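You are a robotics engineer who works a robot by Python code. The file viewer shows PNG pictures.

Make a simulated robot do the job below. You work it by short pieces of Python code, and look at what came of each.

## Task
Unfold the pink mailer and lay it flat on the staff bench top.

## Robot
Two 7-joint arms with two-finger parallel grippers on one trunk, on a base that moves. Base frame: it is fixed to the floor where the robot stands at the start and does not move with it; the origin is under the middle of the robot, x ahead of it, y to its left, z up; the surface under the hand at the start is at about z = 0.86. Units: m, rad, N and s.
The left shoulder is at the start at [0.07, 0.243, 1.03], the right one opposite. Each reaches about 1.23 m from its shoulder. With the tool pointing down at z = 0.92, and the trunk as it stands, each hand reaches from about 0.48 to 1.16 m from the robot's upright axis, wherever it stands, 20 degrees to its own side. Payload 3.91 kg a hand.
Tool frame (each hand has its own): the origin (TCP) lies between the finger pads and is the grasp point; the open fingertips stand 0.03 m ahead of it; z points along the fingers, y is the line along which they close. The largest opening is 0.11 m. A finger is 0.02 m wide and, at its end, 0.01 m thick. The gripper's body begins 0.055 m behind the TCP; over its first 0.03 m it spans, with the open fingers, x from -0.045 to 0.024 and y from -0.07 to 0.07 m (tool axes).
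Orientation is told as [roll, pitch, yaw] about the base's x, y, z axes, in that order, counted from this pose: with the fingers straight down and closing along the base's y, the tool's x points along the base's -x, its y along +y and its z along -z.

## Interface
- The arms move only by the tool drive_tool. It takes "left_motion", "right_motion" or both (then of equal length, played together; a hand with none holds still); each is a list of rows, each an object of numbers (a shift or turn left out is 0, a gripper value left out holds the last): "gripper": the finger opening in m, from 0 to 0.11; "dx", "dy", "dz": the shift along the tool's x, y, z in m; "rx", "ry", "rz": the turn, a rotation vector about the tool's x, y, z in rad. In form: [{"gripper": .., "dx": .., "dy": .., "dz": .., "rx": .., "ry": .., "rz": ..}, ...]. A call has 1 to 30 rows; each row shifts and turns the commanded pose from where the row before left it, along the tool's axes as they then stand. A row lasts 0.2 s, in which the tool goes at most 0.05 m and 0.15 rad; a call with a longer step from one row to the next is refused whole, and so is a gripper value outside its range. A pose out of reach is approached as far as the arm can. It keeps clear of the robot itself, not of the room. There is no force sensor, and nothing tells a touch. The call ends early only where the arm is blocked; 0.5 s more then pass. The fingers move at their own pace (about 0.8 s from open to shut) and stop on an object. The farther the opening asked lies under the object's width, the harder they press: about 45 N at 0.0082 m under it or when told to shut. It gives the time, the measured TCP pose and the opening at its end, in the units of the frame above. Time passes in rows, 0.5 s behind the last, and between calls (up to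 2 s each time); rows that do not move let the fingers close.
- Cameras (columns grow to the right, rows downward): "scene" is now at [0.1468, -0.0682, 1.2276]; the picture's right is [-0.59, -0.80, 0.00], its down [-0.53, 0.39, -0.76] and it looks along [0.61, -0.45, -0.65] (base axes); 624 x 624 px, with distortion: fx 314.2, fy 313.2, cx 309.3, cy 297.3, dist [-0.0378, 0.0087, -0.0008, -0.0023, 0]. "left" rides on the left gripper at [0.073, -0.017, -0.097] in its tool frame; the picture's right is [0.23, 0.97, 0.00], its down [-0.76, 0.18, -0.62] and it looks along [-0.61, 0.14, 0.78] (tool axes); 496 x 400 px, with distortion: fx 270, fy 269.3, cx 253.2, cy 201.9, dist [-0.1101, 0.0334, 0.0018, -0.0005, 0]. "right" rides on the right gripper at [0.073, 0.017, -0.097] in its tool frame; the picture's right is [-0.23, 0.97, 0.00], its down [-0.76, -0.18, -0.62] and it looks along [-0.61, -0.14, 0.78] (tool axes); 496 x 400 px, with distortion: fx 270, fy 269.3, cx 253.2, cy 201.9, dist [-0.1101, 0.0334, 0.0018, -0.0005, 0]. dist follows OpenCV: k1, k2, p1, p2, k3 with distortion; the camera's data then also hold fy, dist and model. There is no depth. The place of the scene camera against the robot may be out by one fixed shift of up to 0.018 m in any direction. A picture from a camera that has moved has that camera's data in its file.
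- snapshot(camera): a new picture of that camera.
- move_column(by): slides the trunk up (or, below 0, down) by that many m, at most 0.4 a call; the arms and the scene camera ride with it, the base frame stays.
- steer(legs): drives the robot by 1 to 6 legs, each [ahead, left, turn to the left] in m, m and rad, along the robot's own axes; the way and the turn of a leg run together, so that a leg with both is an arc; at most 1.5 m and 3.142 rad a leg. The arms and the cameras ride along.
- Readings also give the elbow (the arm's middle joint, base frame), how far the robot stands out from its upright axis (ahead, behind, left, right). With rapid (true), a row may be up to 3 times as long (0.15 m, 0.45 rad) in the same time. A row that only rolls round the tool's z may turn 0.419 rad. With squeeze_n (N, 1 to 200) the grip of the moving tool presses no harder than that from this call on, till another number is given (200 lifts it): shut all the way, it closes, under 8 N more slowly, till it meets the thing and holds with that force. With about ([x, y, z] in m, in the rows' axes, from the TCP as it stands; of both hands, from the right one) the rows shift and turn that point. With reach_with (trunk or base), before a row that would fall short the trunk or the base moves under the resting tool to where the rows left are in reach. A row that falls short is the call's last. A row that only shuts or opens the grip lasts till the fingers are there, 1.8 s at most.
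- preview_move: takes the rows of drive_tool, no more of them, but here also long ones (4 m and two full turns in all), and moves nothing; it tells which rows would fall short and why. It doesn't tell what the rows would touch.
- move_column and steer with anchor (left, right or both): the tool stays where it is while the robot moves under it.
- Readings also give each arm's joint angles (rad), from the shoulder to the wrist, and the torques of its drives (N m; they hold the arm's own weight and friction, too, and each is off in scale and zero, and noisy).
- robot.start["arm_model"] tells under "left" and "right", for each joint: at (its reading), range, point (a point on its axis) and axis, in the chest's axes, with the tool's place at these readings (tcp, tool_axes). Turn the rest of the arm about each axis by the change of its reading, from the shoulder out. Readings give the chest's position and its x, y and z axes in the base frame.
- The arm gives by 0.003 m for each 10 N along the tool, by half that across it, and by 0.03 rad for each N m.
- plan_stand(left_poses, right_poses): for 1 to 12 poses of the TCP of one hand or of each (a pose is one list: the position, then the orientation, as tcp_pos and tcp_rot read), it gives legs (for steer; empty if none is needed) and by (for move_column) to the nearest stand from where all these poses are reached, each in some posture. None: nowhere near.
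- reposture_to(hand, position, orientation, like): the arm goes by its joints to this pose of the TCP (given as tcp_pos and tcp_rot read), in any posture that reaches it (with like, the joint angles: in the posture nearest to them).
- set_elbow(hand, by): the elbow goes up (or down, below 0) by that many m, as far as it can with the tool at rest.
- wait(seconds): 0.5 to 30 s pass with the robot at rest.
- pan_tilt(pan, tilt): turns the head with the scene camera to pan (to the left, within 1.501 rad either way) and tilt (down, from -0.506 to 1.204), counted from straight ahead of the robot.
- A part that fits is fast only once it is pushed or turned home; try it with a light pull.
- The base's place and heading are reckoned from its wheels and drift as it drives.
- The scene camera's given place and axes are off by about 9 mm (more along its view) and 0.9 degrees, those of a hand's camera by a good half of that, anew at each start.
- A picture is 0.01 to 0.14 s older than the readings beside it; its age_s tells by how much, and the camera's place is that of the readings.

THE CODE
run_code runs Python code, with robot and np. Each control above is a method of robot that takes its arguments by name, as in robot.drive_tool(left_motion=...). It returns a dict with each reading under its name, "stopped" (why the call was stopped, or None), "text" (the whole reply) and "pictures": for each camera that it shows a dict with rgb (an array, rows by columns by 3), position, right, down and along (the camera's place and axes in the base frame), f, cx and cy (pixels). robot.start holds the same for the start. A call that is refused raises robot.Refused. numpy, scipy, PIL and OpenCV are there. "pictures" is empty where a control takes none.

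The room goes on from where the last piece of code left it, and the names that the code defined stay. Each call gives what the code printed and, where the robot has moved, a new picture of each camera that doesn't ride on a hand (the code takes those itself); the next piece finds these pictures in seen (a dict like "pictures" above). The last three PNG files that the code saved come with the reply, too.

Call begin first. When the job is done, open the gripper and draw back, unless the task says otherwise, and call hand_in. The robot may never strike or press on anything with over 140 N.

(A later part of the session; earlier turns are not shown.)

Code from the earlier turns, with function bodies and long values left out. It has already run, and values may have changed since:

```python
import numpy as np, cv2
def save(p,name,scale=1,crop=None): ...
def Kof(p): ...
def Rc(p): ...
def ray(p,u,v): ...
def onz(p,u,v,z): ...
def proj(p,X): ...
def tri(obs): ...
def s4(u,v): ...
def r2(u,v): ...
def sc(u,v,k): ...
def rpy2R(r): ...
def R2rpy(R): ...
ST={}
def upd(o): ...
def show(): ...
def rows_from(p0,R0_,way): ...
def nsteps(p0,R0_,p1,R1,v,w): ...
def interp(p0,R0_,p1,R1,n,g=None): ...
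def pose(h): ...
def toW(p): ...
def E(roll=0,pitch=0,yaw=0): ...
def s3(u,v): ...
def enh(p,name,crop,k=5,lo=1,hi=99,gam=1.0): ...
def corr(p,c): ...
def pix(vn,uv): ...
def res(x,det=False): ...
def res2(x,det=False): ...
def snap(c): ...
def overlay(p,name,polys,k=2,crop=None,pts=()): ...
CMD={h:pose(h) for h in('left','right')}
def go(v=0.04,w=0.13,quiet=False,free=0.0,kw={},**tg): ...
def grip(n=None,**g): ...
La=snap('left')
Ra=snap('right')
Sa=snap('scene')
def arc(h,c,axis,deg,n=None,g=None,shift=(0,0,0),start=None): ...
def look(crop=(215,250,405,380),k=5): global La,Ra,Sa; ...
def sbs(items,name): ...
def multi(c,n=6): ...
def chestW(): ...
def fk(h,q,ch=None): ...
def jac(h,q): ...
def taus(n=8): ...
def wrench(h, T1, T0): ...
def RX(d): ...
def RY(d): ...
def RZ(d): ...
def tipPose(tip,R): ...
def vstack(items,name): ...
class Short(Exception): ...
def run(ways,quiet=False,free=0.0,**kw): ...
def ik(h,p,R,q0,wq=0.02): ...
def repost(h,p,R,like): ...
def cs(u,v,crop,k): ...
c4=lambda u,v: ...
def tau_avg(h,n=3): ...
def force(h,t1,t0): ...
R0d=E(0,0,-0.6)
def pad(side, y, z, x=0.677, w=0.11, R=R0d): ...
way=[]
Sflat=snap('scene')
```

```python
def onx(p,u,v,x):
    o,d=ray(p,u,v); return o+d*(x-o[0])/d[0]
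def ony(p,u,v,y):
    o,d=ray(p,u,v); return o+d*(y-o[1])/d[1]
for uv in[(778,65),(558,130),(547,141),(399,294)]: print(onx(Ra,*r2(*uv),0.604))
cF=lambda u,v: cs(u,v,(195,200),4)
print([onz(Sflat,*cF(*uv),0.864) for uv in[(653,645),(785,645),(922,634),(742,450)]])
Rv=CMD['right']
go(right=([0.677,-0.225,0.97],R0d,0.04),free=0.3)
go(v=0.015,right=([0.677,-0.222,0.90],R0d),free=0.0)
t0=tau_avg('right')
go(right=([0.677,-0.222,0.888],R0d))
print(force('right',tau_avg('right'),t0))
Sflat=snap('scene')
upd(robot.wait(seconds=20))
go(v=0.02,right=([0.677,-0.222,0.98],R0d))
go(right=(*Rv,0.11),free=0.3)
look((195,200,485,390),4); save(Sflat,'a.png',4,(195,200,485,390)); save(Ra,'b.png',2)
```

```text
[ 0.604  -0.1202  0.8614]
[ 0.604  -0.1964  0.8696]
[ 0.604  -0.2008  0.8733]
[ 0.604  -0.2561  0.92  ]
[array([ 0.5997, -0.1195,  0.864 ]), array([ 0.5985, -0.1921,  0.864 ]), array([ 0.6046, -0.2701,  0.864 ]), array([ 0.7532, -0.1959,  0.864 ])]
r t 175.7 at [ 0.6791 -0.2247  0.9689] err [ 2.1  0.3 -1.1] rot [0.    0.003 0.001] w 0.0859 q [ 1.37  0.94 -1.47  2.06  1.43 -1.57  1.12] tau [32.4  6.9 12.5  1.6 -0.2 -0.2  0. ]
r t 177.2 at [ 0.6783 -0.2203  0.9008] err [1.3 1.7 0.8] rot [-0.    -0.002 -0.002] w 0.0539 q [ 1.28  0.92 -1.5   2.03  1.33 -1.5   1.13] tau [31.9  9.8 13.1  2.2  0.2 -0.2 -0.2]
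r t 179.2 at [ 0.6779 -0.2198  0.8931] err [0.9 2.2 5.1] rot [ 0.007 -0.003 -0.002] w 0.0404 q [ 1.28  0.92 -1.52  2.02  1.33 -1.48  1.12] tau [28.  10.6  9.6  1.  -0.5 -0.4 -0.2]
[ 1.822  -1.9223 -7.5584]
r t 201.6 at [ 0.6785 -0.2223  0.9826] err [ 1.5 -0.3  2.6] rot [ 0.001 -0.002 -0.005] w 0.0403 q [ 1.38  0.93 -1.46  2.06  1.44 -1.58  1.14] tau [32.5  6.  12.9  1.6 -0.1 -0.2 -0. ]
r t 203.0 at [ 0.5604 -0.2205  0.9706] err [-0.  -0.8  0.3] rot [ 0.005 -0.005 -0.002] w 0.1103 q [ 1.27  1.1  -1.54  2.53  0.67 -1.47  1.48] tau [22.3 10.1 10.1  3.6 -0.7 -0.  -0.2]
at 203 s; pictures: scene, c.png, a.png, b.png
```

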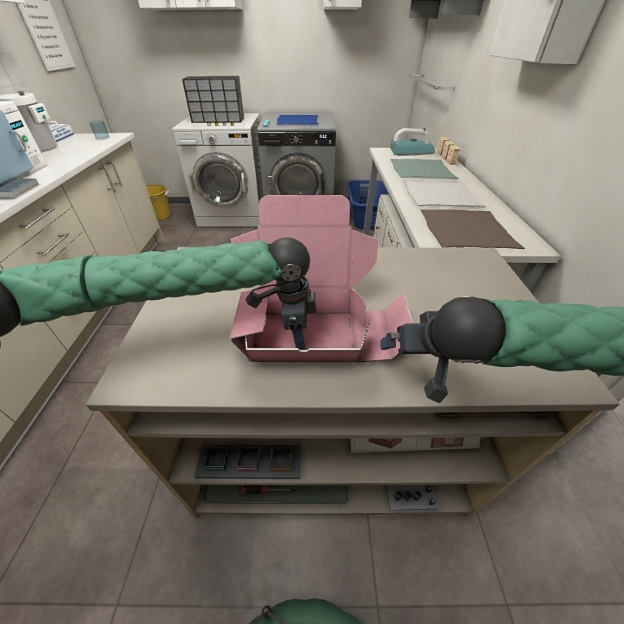

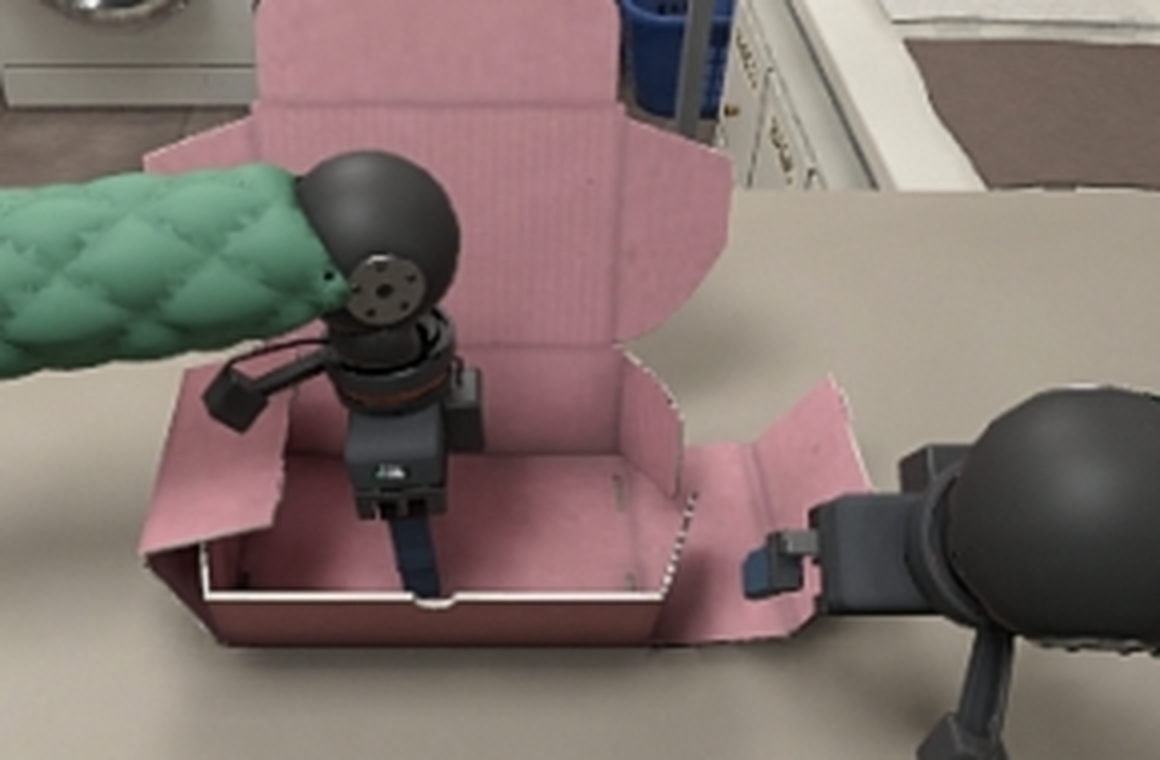

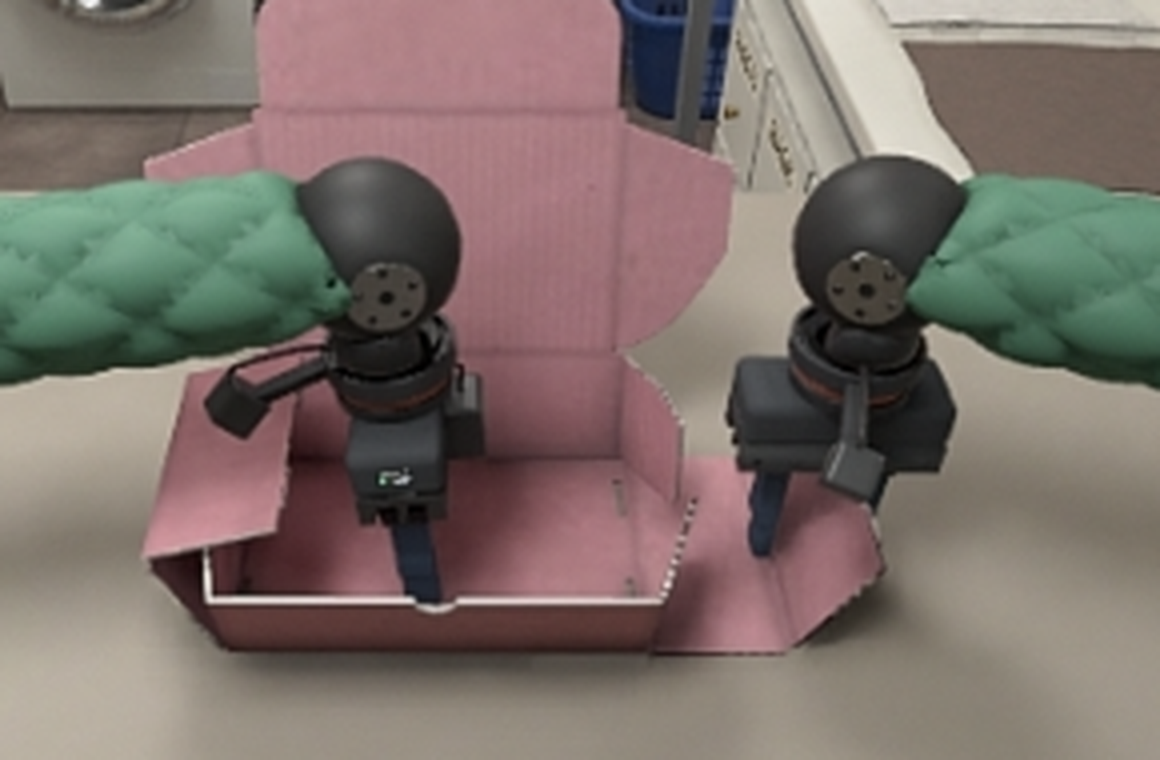

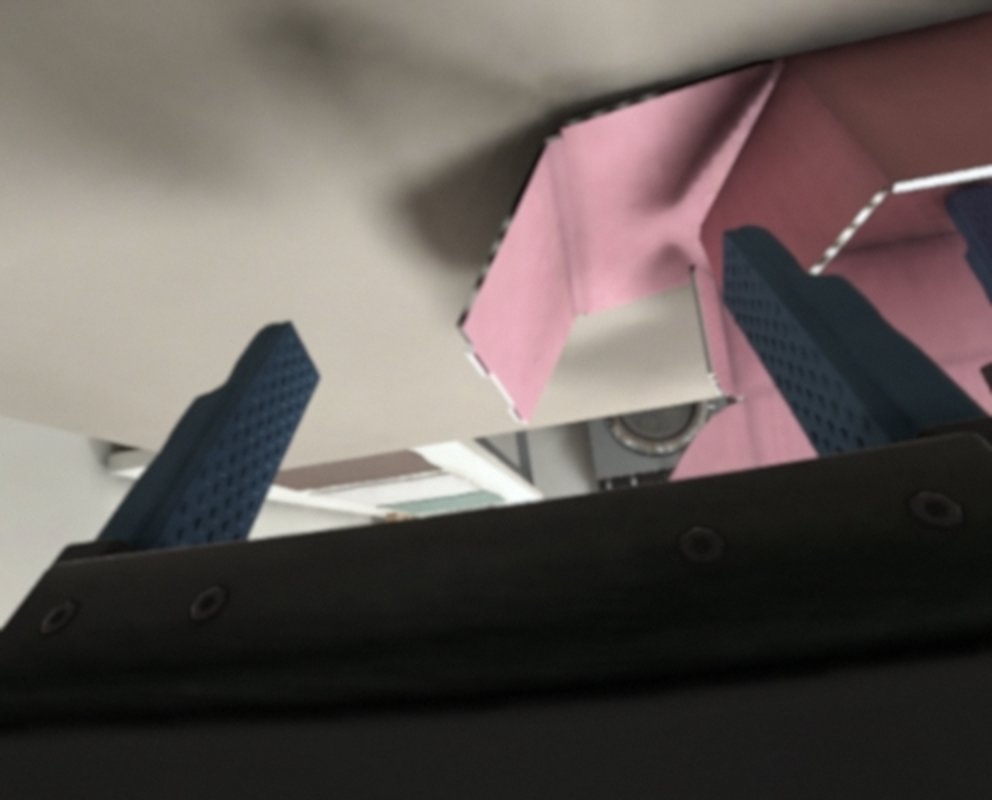

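```python
go(right=([0.677,-0.195,1.0],R0d),free=0.3)
grip(200,right=0.03)
go(v=0.015,right=([0.677,-0.2,0.945],R0d))
go(v=0.01,right=([0.677,-0.218,0.90],R0d))
t0=tau_avg('right')
go(right=([0.677,-0.218,0.888],R0d))
print(force('right',tau_avg('right'),t0))
Sflat=snap('scene')
upd(robot.wait(seconds=20))
go(v=0.015,right=([0.677,-0.2,0.98],R0d))
go(right=(*Rv,0.11),free=0.3)
look((195,200,485,390),4); save(Sflat,'a.png',4,(195,200,485,390)); save(Ra,'b.png',2)
```

```text
r t 204.5 at [ 0.6778 -0.1945  1.0016] err [0.8 0.5 1.6] rot [ 0.002 -0.001 -0.003] w 0.1103 q [ 1.41  0.89 -1.44  2.06  1.47 -1.61  1.18] tau [32.8  5.7 12.8  1.2 -0.1 -0.1 -0.1]
r t 205.6 at [ 0.6772 -0.1942  1.    ] err [-0.   0.7 -0.5] rot [0.005 0.003 0.001] w 0.03 q [ 1.4   0.89 -1.44  2.06  1.47 -1.61  1.18] tau [32.1  5.5 12.8  0.9 -0.2 -0.1 -0. ]
r t 206.9 at [ 0.6774 -0.201   0.9464] err [ 0.4 -1.   1.4] rot [0.006 0.003 0.   ] w 0.03 q [ 1.33  0.9  -1.48  2.05  1.39 -1.55  1.16] tau [32.9  6.6 12.8  1.5 -0.2 -0.1 -0.1]
r t 208.3 at [ 0.6781 -0.2176  0.9014] err [1.1 0.4 1.4] rot [0.007 0.003 0.   ] w 0.03 q [ 1.3   0.92 -1.52  2.03  1.34 -1.49  1.13] tau [31.1  7.6 12.3  2.6 -0.2 -0.1  0. ]
r t 209.9 at [ 0.675  -0.2174  0.8928] err [-2.   0.6  4.8] rot [0.007 0.001 0.   ] w 0.0299 q [ 1.28  0.92 -1.52  2.02  1.33 -1.48  1.12] tau [28.   7.9  9.2  1.8 -0.1 -0.2 -0.1]
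[ 1.0755 -0.2128 -6.3661]
r t 232.7 at [ 0.6751 -0.199   0.9811] err [-1.9  1.   1.1] rot [-0.001  0.     0.001] w 0.0296 q [ 1.39  0.9  -1.47  2.06  1.44 -1.59  1.17] tau [32.1  6.1 12.5  1.3 -0.  -0.2 -0.1]
r t 234.2 at [ 0.5596 -0.219   0.9706] err [-0.8  0.7  0.3] rot [0.004 0.002 0.002] w 0.11 q [ 1.25  1.1  -1.54  2.52  0.66 -1.47  1.48] tau [22.9 10.1  9.4  3.8 -0.6  0.  -0.1]
at 234 s; pictures: scene, c.png, a.png, b.png
```

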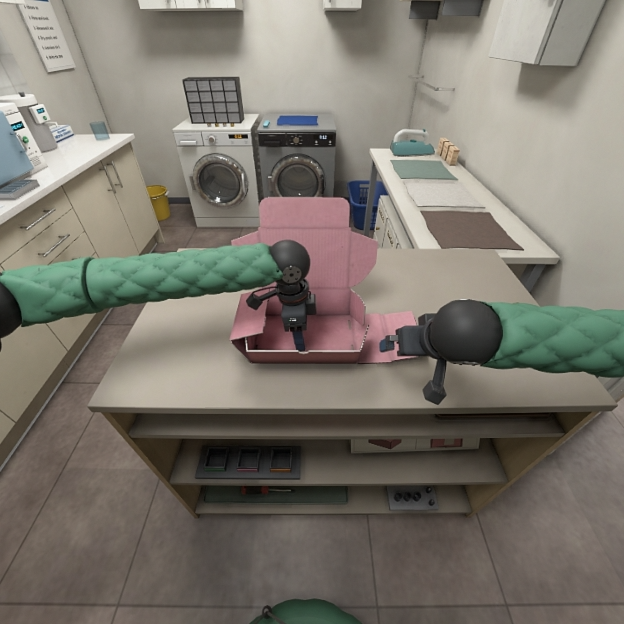

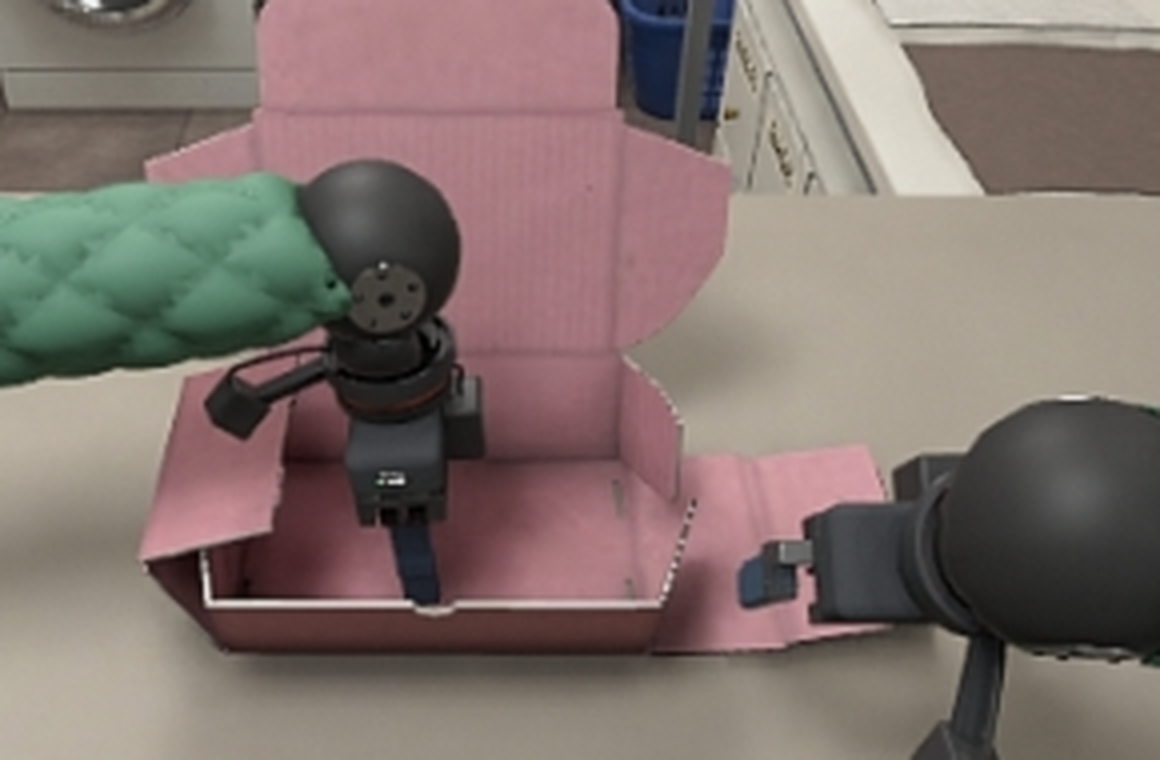

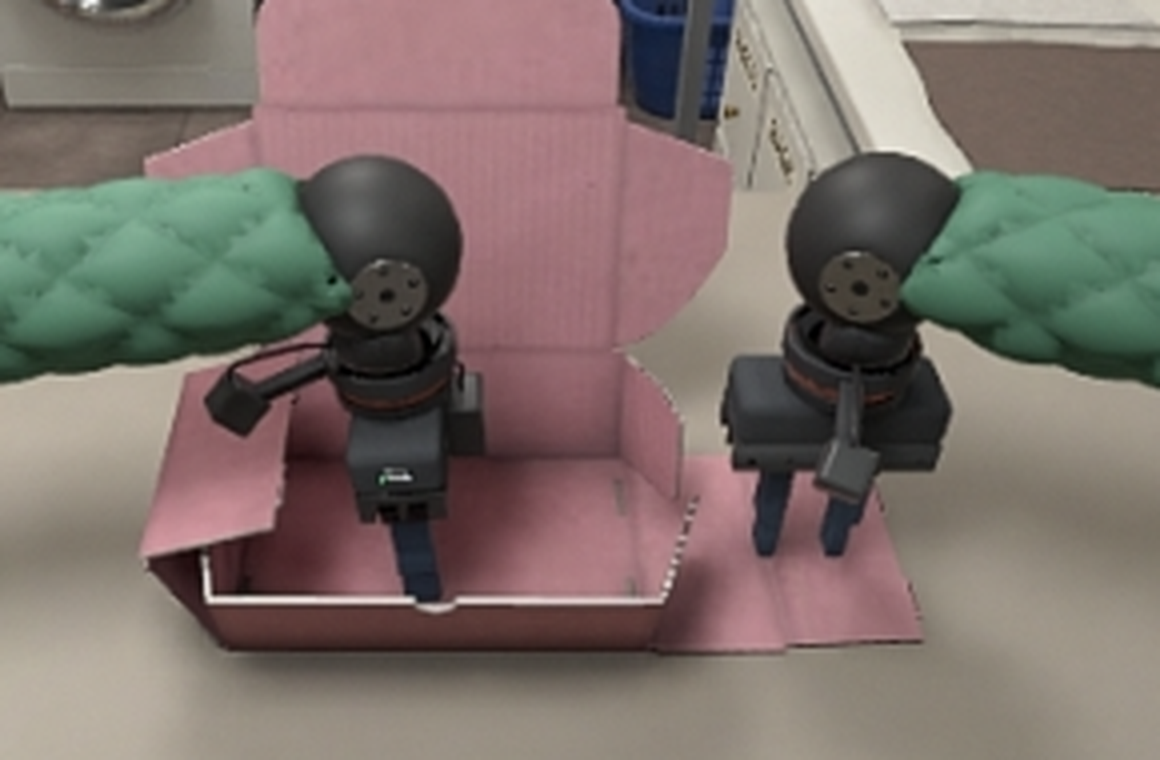

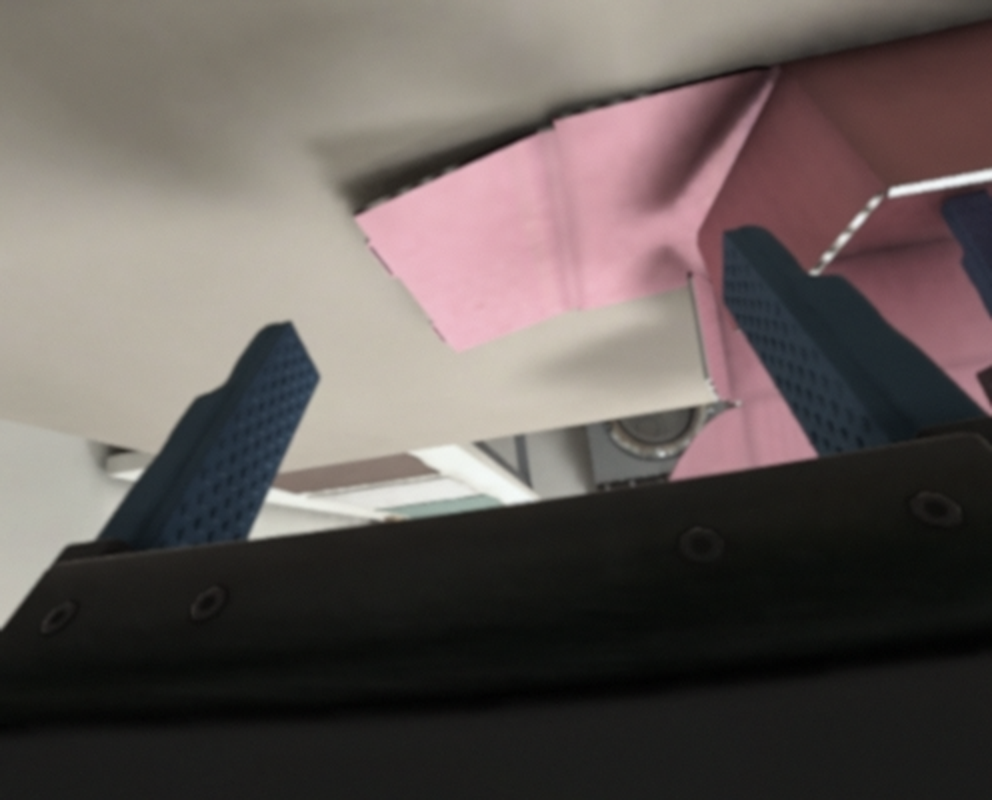

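```python
print(ST['robot x, y, heading'],ST['chest position'],ST['chest axes'],ST['trunk travel left (down, up)'])
print(pose('left')[0],CMD['left'][0],ST['left_joint torques'])
for uv in[(775,68),(554,123),(540,131),(356,216)]: print(onx(Ra,*r2(*uv),0.604))
print([onz(Sa,*uv,.861) for uv in[(89,407),(616,406),(498,251)]])
```

```text
[-0.0899, -0.2395, -0.171] [-0.0805, -0.2429, 1.2413] [[0.986, -0.1667, -0.0076], [0.1667, 0.986, 0.0018], [0.0072, -0.0031, 1.0]] [-0.683, 0.257]
[0.6751 0.0082 0.8925] [0.675  0.0081 0.8898] [38.16, 5.67, 14.59, 2.43, -0.21, -0.1, 0.23]
[ 0.604  -0.1206  0.8626]
[ 0.604  -0.1968  0.8661]
[ 0.604  -0.202   0.8682]
[ 0.604  -0.2702  0.8852]
[array([0.4973, 0.4253, 0.861 ]), array([ 0.4833, -0.6319,  0.861 ]), array([ 1.0556, -0.6537,  0.861 ])]
at 234 s; pictures: none, as the robot has not moved
```

```python
go(v=0.02,left=([0.675,0.005,1.03],None),right=([0.6,-0.22,1.05],E(0,-15,0)))
go(left=([0.6,0.2,1.08],E(0,0,-30),0.11),right=([0.62,-0.16,1.06],E(0,0,60),0.06),free=0.3)
look((195,180,485,390),4); save(La,'a.png',2);save(Ra,'b.png',2)
```

```text
l t 236.2 at [0.6767 0.0038 1.0303] err [ 1.7 -1.2  0.3] rot [ 0.001 -0.002  0.002] w 0.0605 q [ 1.4   0.57 -1.41  1.98  1.48 -1.58 -0.19] tau [41.8  3.2 18.5  0.5 -0.1 -0.4  0.2]
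r t 236.2 at [ 0.601  -0.22    1.0492] err [ 1.  -0.  -0.8] rot [ 0.002 -0.002 -0.   ] w 0.11 q [ 1.42  1.04 -1.41  2.35  1.27 -1.57  1.3 ] tau [26.6  6.3 11.6  0.  -0.3 -0.  -0.1]
l t 239.1 at [0.5995 0.2007 1.0808] err [-0.5  0.7  0.8] rot [-0.001 -0.003  0.002] w 0.1097 q [ 1.44  0.95 -1.33  2.24  1.58 -1.72  0.76] tau [34.6  2.  16.6 -0.6 -0.3 -0.   0.2]
r t 239.1 at [ 0.6197 -0.1609  1.0592] err [-0.3 -0.9 -0.8] rot [ 0.002 -0.     0.001] w 0.0598 q [ 1.49  0.87 -1.44  2.19  1.56 -1.66  0.26] tau [31.4  3.5 12.  -1.  -0.2 -0.  -0.1]
at 239 s; pictures: scene, c.png, a.png, b.png
```

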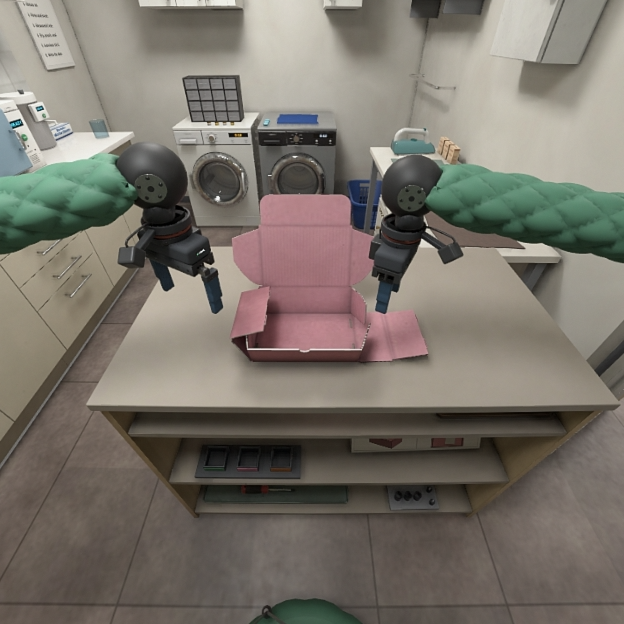

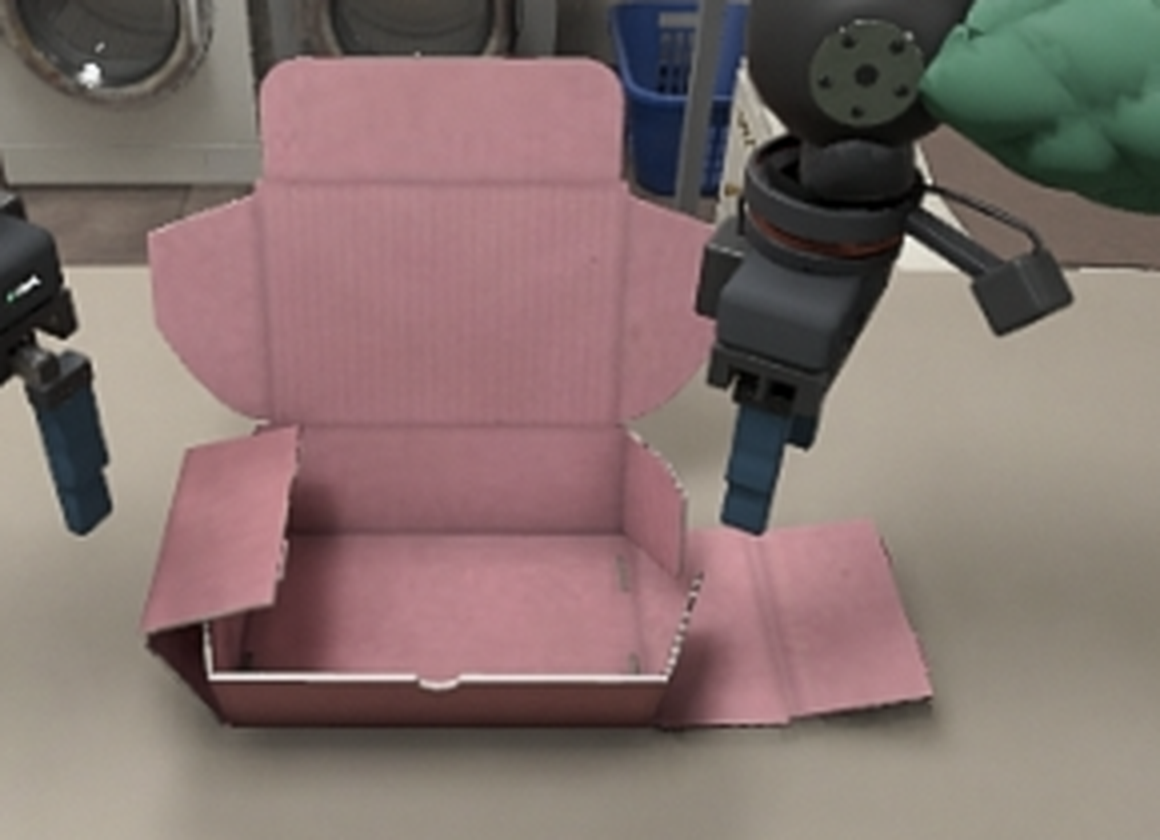

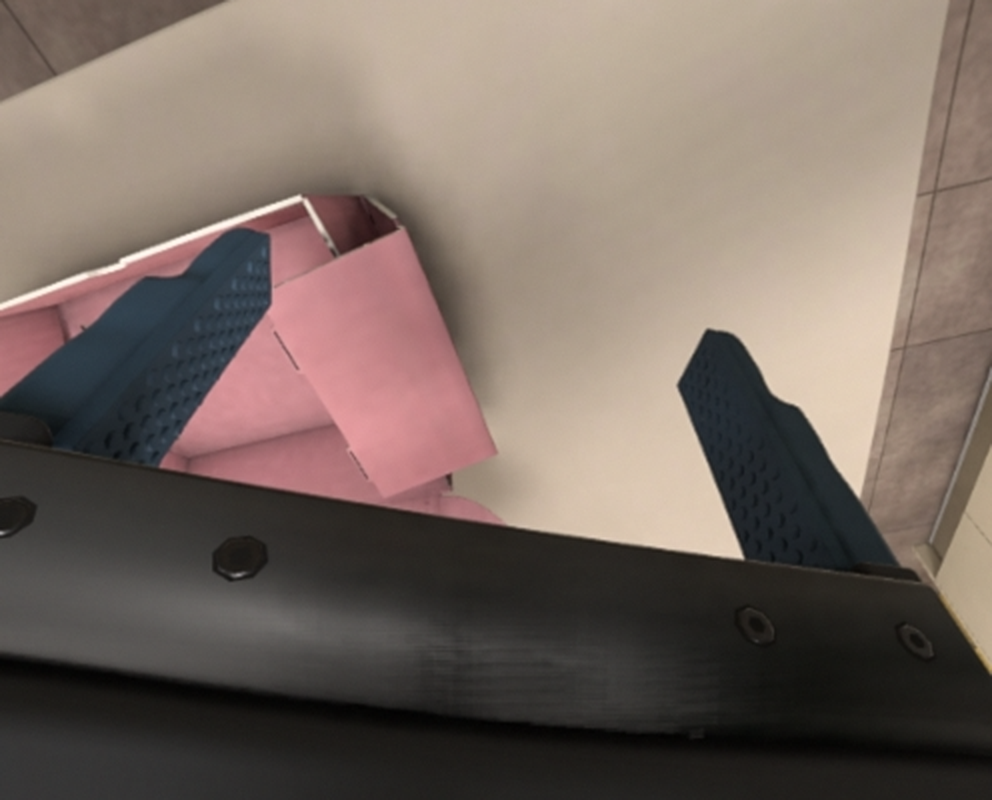

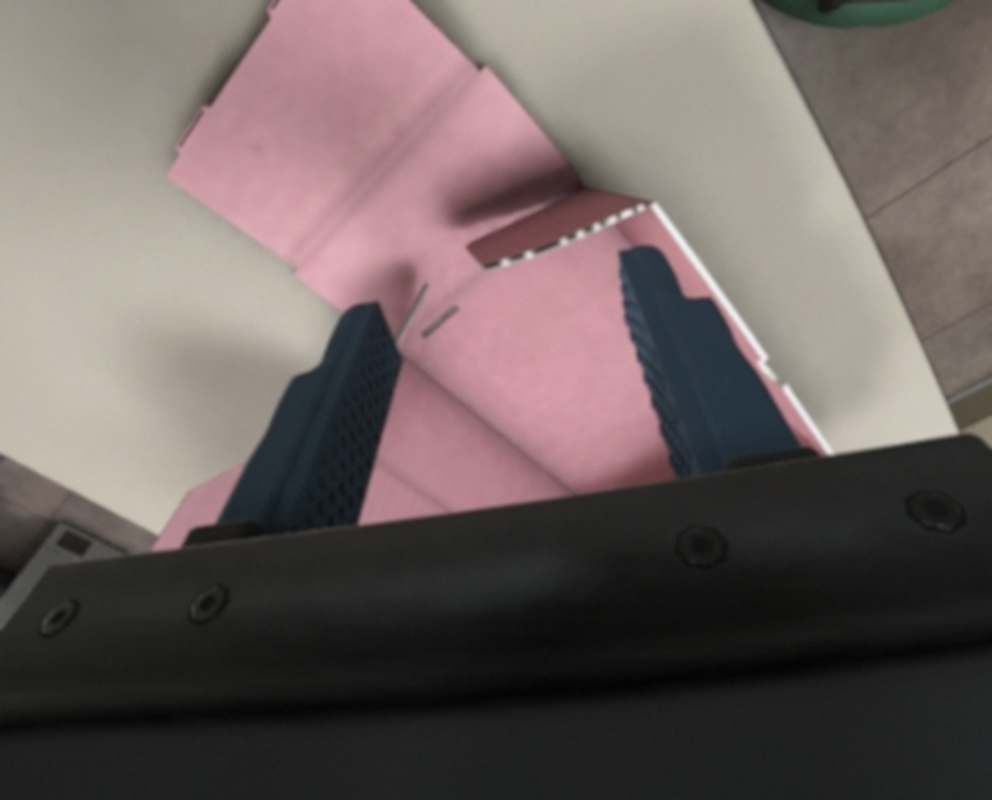

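```python
print(tri([(Sa,*c4(145,632)),(La,*r2(403,229))]),tri([(Sa,*c4(298,427)),(La,*r2(385,497))]))
Rp=RZ(-0.6)@RX(6)@E(0,0,90)
go(right=([0.675,-0.015,1.03],Rp,0.06),left=([0.66,0.2,1.08],R0d,0.11),free=0.3)
go(v=0.03,right=tipPose([0.675,-0.01,0.875],Rp),free=0.3); t0=tau_avg('right')
go(v=0.005,right=tipPose([0.675,-0.01,0.860],Rp)); print(force('right',tau_avg('right'),t0))
go(left=pad(1,0.072,0.99),free=0.3)
go(v=0.02,left=pad(1,0.072,0.932),free=0.3)
way=[]
for a in np.linspace(22,-40,14):
    a=np.radians(a); way.append(pad(1,0.116-0.089*np.sin(a)-0.002,0.863+0.089*np.cos(a)-0.018))
run({'left':way})
look((165,200,455,390),4)
```

```text
(array([0.61  , 0.1517, 0.9327]), [array([-0.4,  0.5]), array([-0.5,  1.2])]) (array([0.7518, 0.0822, 0.9554]), [array([ 0.1, -0.2]), array([-0. , -0.5])])
r t 241.3 at [ 0.6743 -0.015   1.0293] err [-0.7  0.  -0.7] rot [-0.005 -0.001  0.002] w 0.0598 q [ 1.45  0.6  -1.44  2.    1.51 -1.57 -0.18] tau [38.2  3.1 13.2  0.7 -0.2 -0.1 -0.1]
l t 241.3 at [0.6602 0.1999 1.0784] err [ 0.2 -0.1 -1.6] rot [-0.    -0.005  0.001] w 0.1097 q [ 1.47  0.9  -1.36  2.11  1.57 -1.71  1.19] tau [35.4  4.1 18.7 -0.8 -0.3 -0.1  0.4]
r t 243.0 at [ 0.6774 -0.0123  0.903 ] err [ 2.4  0.8 -1.8] rot [-0.006 -0.001 -0.   ] w 0.0598 q [ 1.31  0.59 -1.54  1.95  1.34 -1.44 -0.2 ] tau [37.2  3.3 12.6  2.9 -0.2  0.  -0.1]
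r t 244.9 at [ 0.6771 -0.0134  0.893 ] err [ 2.1 -0.2  3.2] rot [-0.006 -0.003 -0.001] w 0.0596 q [ 1.3   0.59 -1.54  1.94  1.33 -1.44 -0.21] tau [30.9  4.   7.9  2.4  0.2 -0.2 -0. ]
[ -0.8213   0.1393 -10.0151]
l t 247.0 at [0.6781 0.1263 1.0191] err [ 0.5 -0.7 -0.9] rot [ 0.003 -0.001  0.001] w 0.1097 q [ 1.4   0.75 -1.41  2.04  1.47 -1.67  1.26] tau [39.5  3.5 17.2  0.2 -0.2 -0.   0.6]
l t 248.1 at [0.6769 0.1271 0.9631] err [-0.6  0.2  1.1] rot [ 0.002 -0.001  0.001] w 0.1097 q [ 1.34  0.76 -1.44  2.03  1.4  -1.62  1.25] tau [38.   4.4 19.4  2.5 -0.3 -0.3  0.1]
l t 251.3 at [0.6771 0.2259 0.9416] err [-0.4 -0.3 -1.6] rot [-0.    -0.001  0.   ] w 0.1097 q [ 1.3   0.93 -1.44  2.05  1.38 -1.57  1.1 ] tau [35.2  8.2 17.8  1.8 -0.3 -0.4  0.3]
at 251 s; pictures: scene, a.png, b.png, c.png
```

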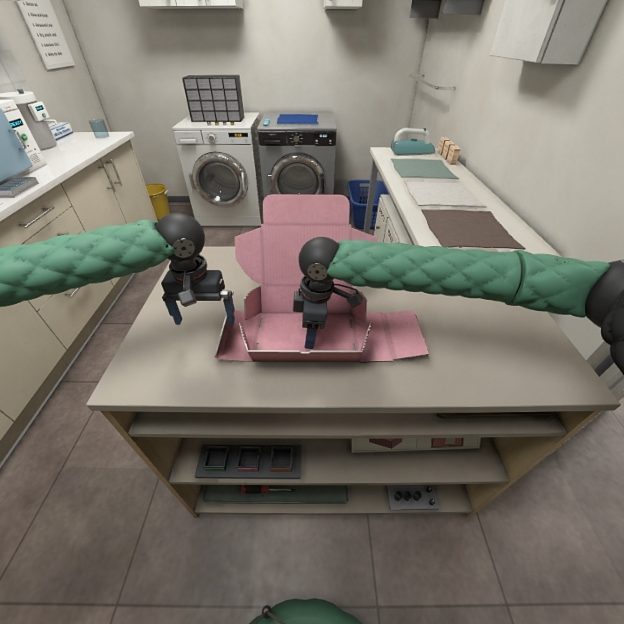

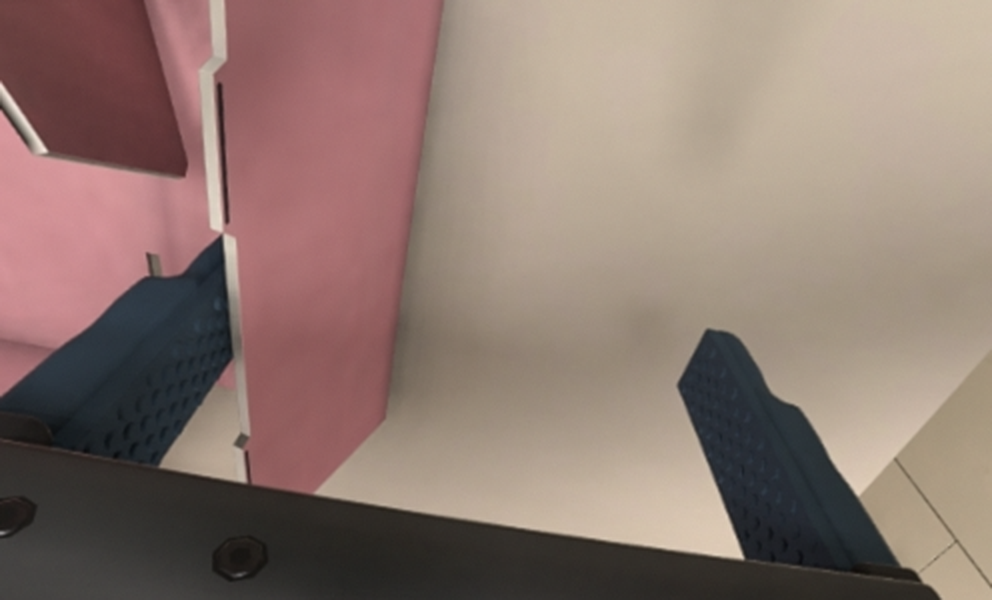

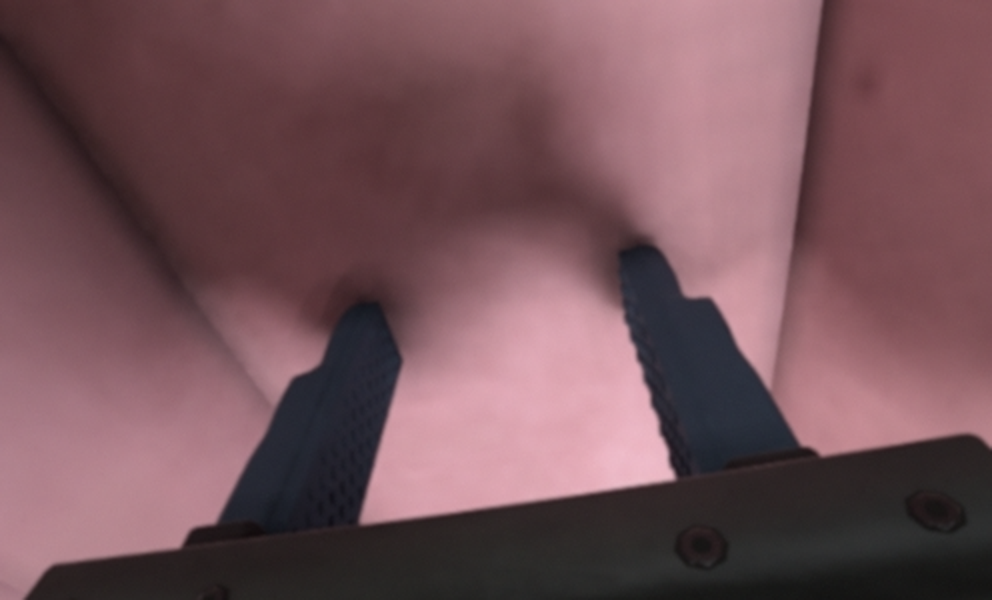

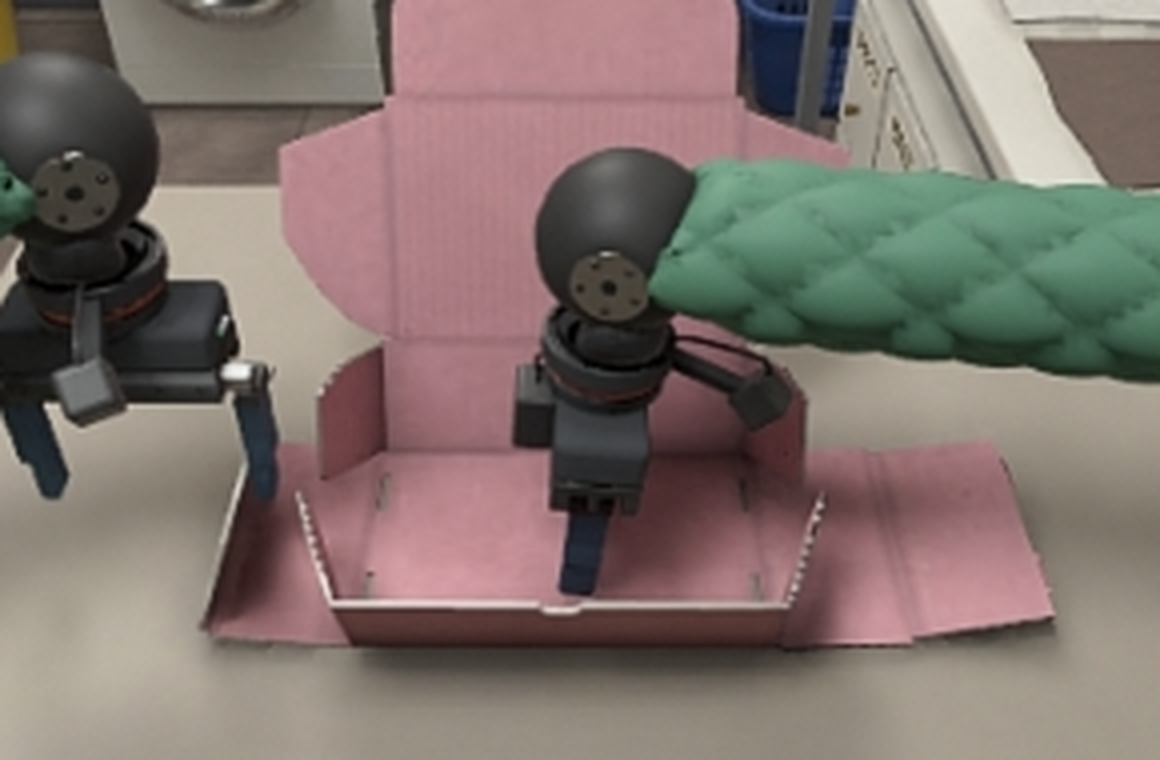

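```python
way=[]
for a in np.linspace(15,-90,14):
    a=np.radians(a); way.append(pad(1,0.192-0.052*np.sin(a),0.8645+0.052*np.cos(a)))
run({'left':way})
go(left=pad(1,0.244,0.8615))
Sflat=snap('scene')
upd(robot.wait(seconds=30))
go(v=0.02,left=pad(1,0.236,0.95))
Lv=([0.565,0.22,0.97],E(0,-33,0))
go(left=Lv,free=0.3)
look((165,200,455,390),4); save(Sflat,'b.png',4,(165,200,455,390)); save(La,'a.png',2)
```

```text
l t 254.7 at [0.6763 0.2973 0.894 ] err [-1.3 -1.7 -0.5] rot [-0.    -0.001  0.001] w 0.1101 q [ 1.24  1.03 -1.46  2.02  1.34 -1.48  0.98] tau [32.9 10.2 17.8  4.8  0.  -0.6  0.3]
l t 255.1 at [0.677  0.2988 0.8916] err [-0.5 -0.2  0.1] rot [-0.004 -0.001  0.001] w 0.1099 q [ 1.24  1.03 -1.46  2.02  1.34 -1.48  0.97] tau [33.3  9.4 16.8  1.  -0.3 -0.5  0.2]
l t 286.6 at [0.6758 0.2889 0.9793] err [-1.8 -2.1 -0.7] rot [-0.    -0.001  0.002] w 0.1098 q [ 1.35  1.04 -1.42  2.06  1.44 -1.58  1.  ] tau [32.7  6.8 19.6  2.2  0.1 -0.2  0.3]
l t 288.0 at [0.5615 0.2182 0.9683] err [-3.5 -1.8 -1.7] rot [-0.001 -0.001  0.002] w 0.1098 q [ 1.23  1.08 -1.49  2.51  0.72 -1.49  1.44] tau [27.  10.7 14.2  4.3 -0.6 -0.1  0.1]
at 288 s; pictures: scene, c.png, b.png, a.png
```

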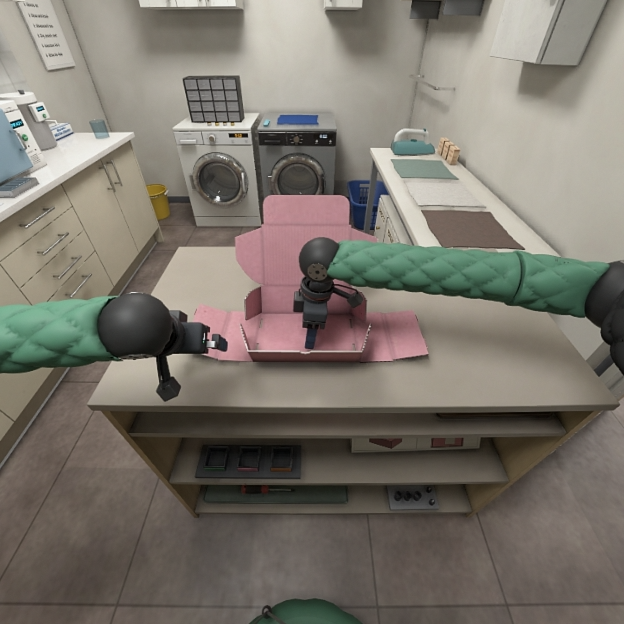

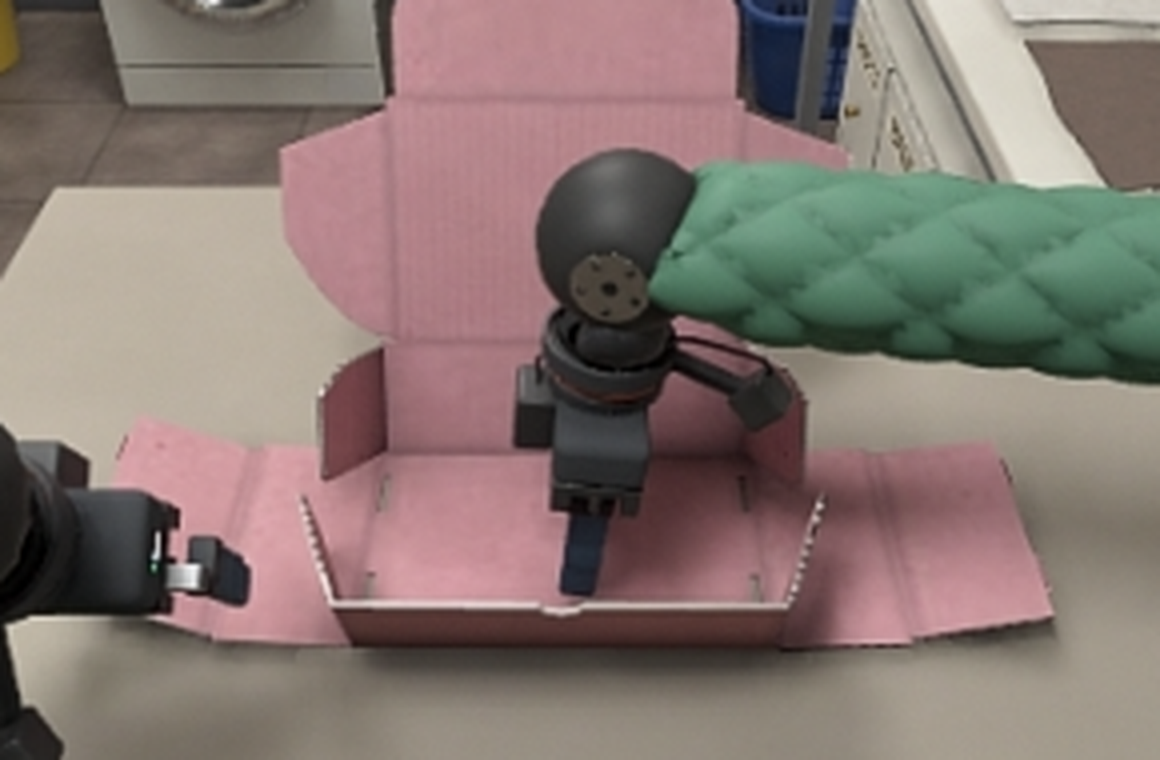

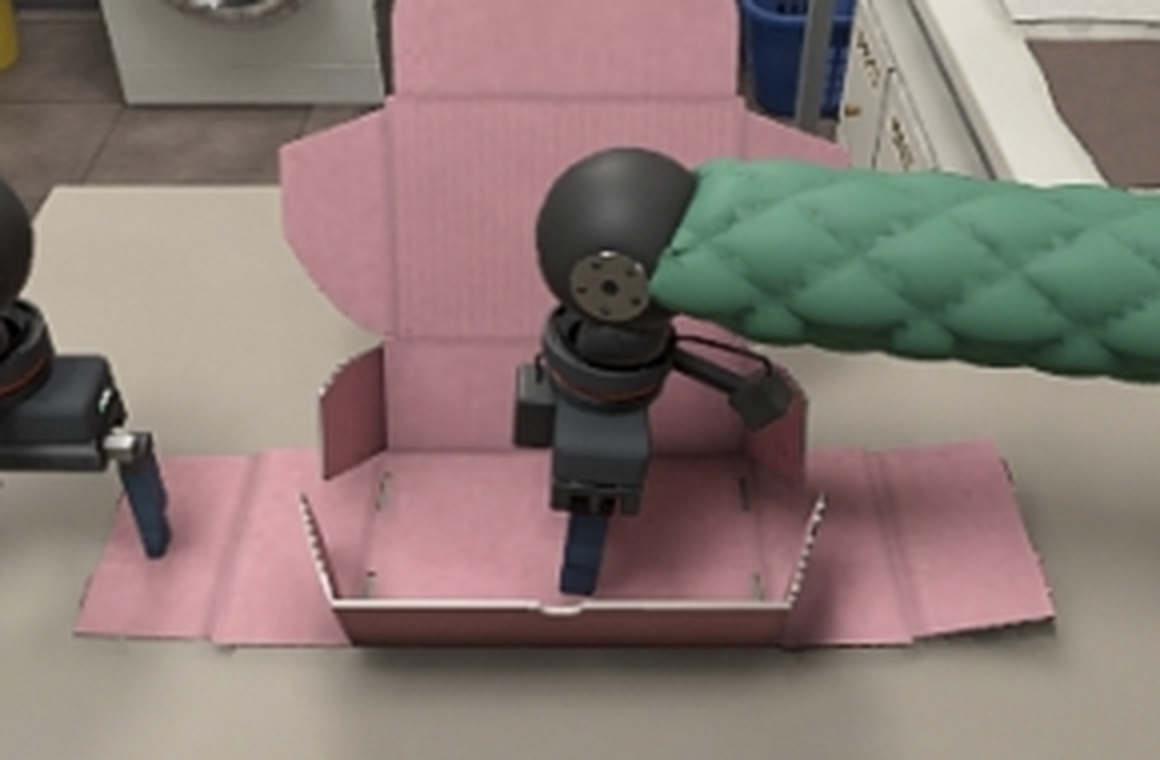

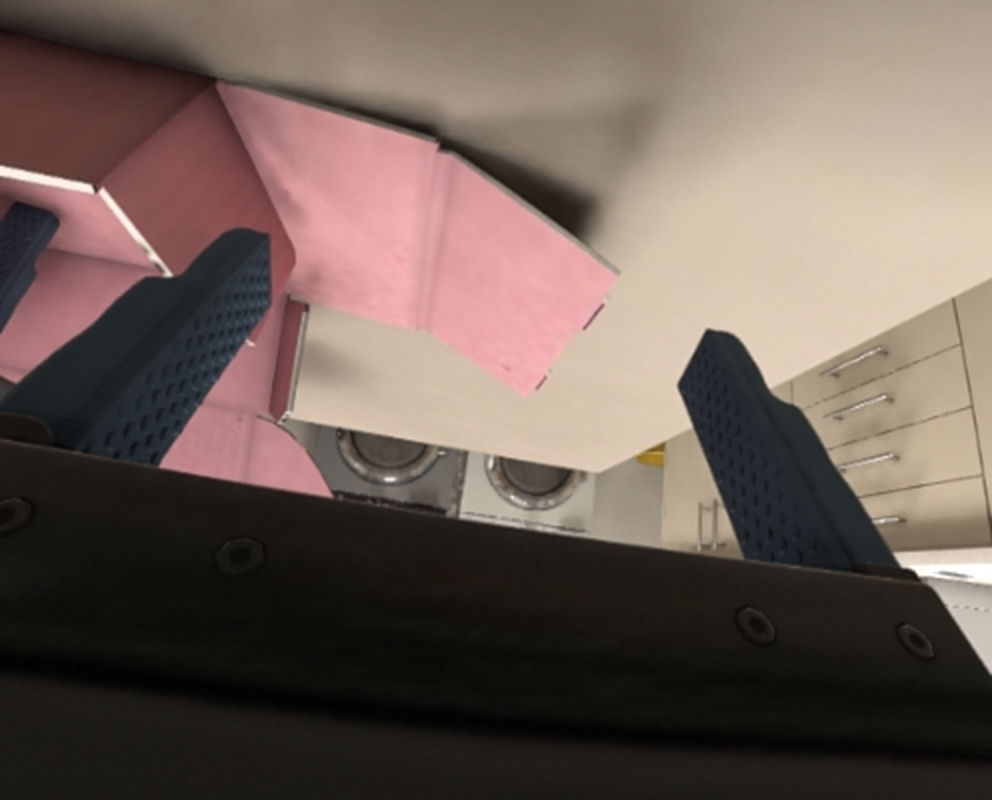

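```python
def prof(p,pts,x=0.606):
    P=np.array([onx(p,*r2(*uv),x) for uv in pts]); print(P); 
    print('angles',[round(float(np.degrees(np.arctan2(b[2]-a[2],abs(b[1]-a[1])))),1) for a,b in zip(P[:-1],P[1:])])
prof(La,[(218,82),(438,143),(452,153),(618,275)])
go(left=([0.677,0.2,1.0],R0d),free=0.3)
grip(200,left=0.03)
go(v=0.015,left=([0.677,0.207,0.94],R0d),free=0.3)
go(v=0.01,left=([0.677,0.215,0.90],R0d))
t0=tau_avg('left')
go(v=0.005,left=([0.677,0.215,0.882],R0d))
print(force('left',tau_avg('left',2),t0))
Sflat=snap('scene');Lflat=snap('left')
go(v=0.015,left=([0.677,0.205,0.98],R0d))
go(left=(*Lv,0.11),free=0.3)
look((165,200,455,390),4); save(Lflat,'b.png',2); save(La,'a.png',2)
```

```text
[[0.606  0.1151 0.8612]
 [0.606  0.1934 0.8672]
 [0.606  0.1989 0.8702]
 [0.606  0.2618 0.9043]]
angles [4.4, 28.5, 28.5]
l t 289.5 at [0.6769 0.1977 1.0001] err [-0.1 -2.3  0.1] rot [0.001 0.007 0.001] w 0.1098 q [ 1.38  0.88 -1.41  2.06  1.47 -1.64  1.15] tau [37.   5.1 19.3  1.1 -0.5 -0.2  0.1]
l t 290.4 at [0.677 0.198 1.   ] err [ 0.  -1.3 -0. ] rot [-0.001  0.003  0.001] w 0.03 q [ 1.38  0.88 -1.41  2.06  1.47 -1.64  1.15] tau [38.6  5.7 19.4  1.   0.2 -0.2  0.3]
l t 291.8 at [0.6783 0.2068 0.9409] err [ 1.3 -0.2  0.9] rot [-0.001 -0.001  0.   ] w 0.03 q [ 1.3   0.9  -1.44  2.05  1.38 -1.57  1.12] tau [38.7  7.9 19.9 -0.4 -0.1  0.   0.6]
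l t 293.3 at [0.6771 0.2163 0.9009] err [0.1 1.3 0.9] rot [-0.001 -0.002  0.   ] w 0.03 q [ 1.27  0.91 -1.47  2.03  1.33 -1.52  1.11] tau [33.8  6.2 20.1  5.   0.2 -0.2  0.4]
l t 295.2 at [0.6756 0.2163 0.8928] err [-1.4  1.3 10.8] rot [-0.001 -0.006 -0.001] w 0.0299 q [ 1.26  0.9  -1.47  2.02  1.32 -1.52  1.1 ] tau [22.1  5.6  7.4  0.6 -0.5  0.2  0.2]
[  4.2864  -2.4108 -26.6501]
l t 297.5 at [0.677  0.2041 0.9803] err [ 0.  -0.9  0.3] rot [-0.002  0.     0.   ] w 0.0295 q [ 1.35  0.9  -1.41  2.06  1.43 -1.62  1.14] tau [37.   7.1 19.6  1.3  0.1 -0.5  0.5]
l t 298.9 at [0.5642 0.2203 0.9705] err [-0.8  0.3  0.5] rot [ 0.002  0.002 -0.006] w 0.11 q [ 1.24  1.09 -1.48  2.51  0.74 -1.48  1.43] tau [27.   7.1 15.7  3.4 -0.8 -0.4  0.3]
at 299 s; pictures: scene, c.png, b.png, a.png
```

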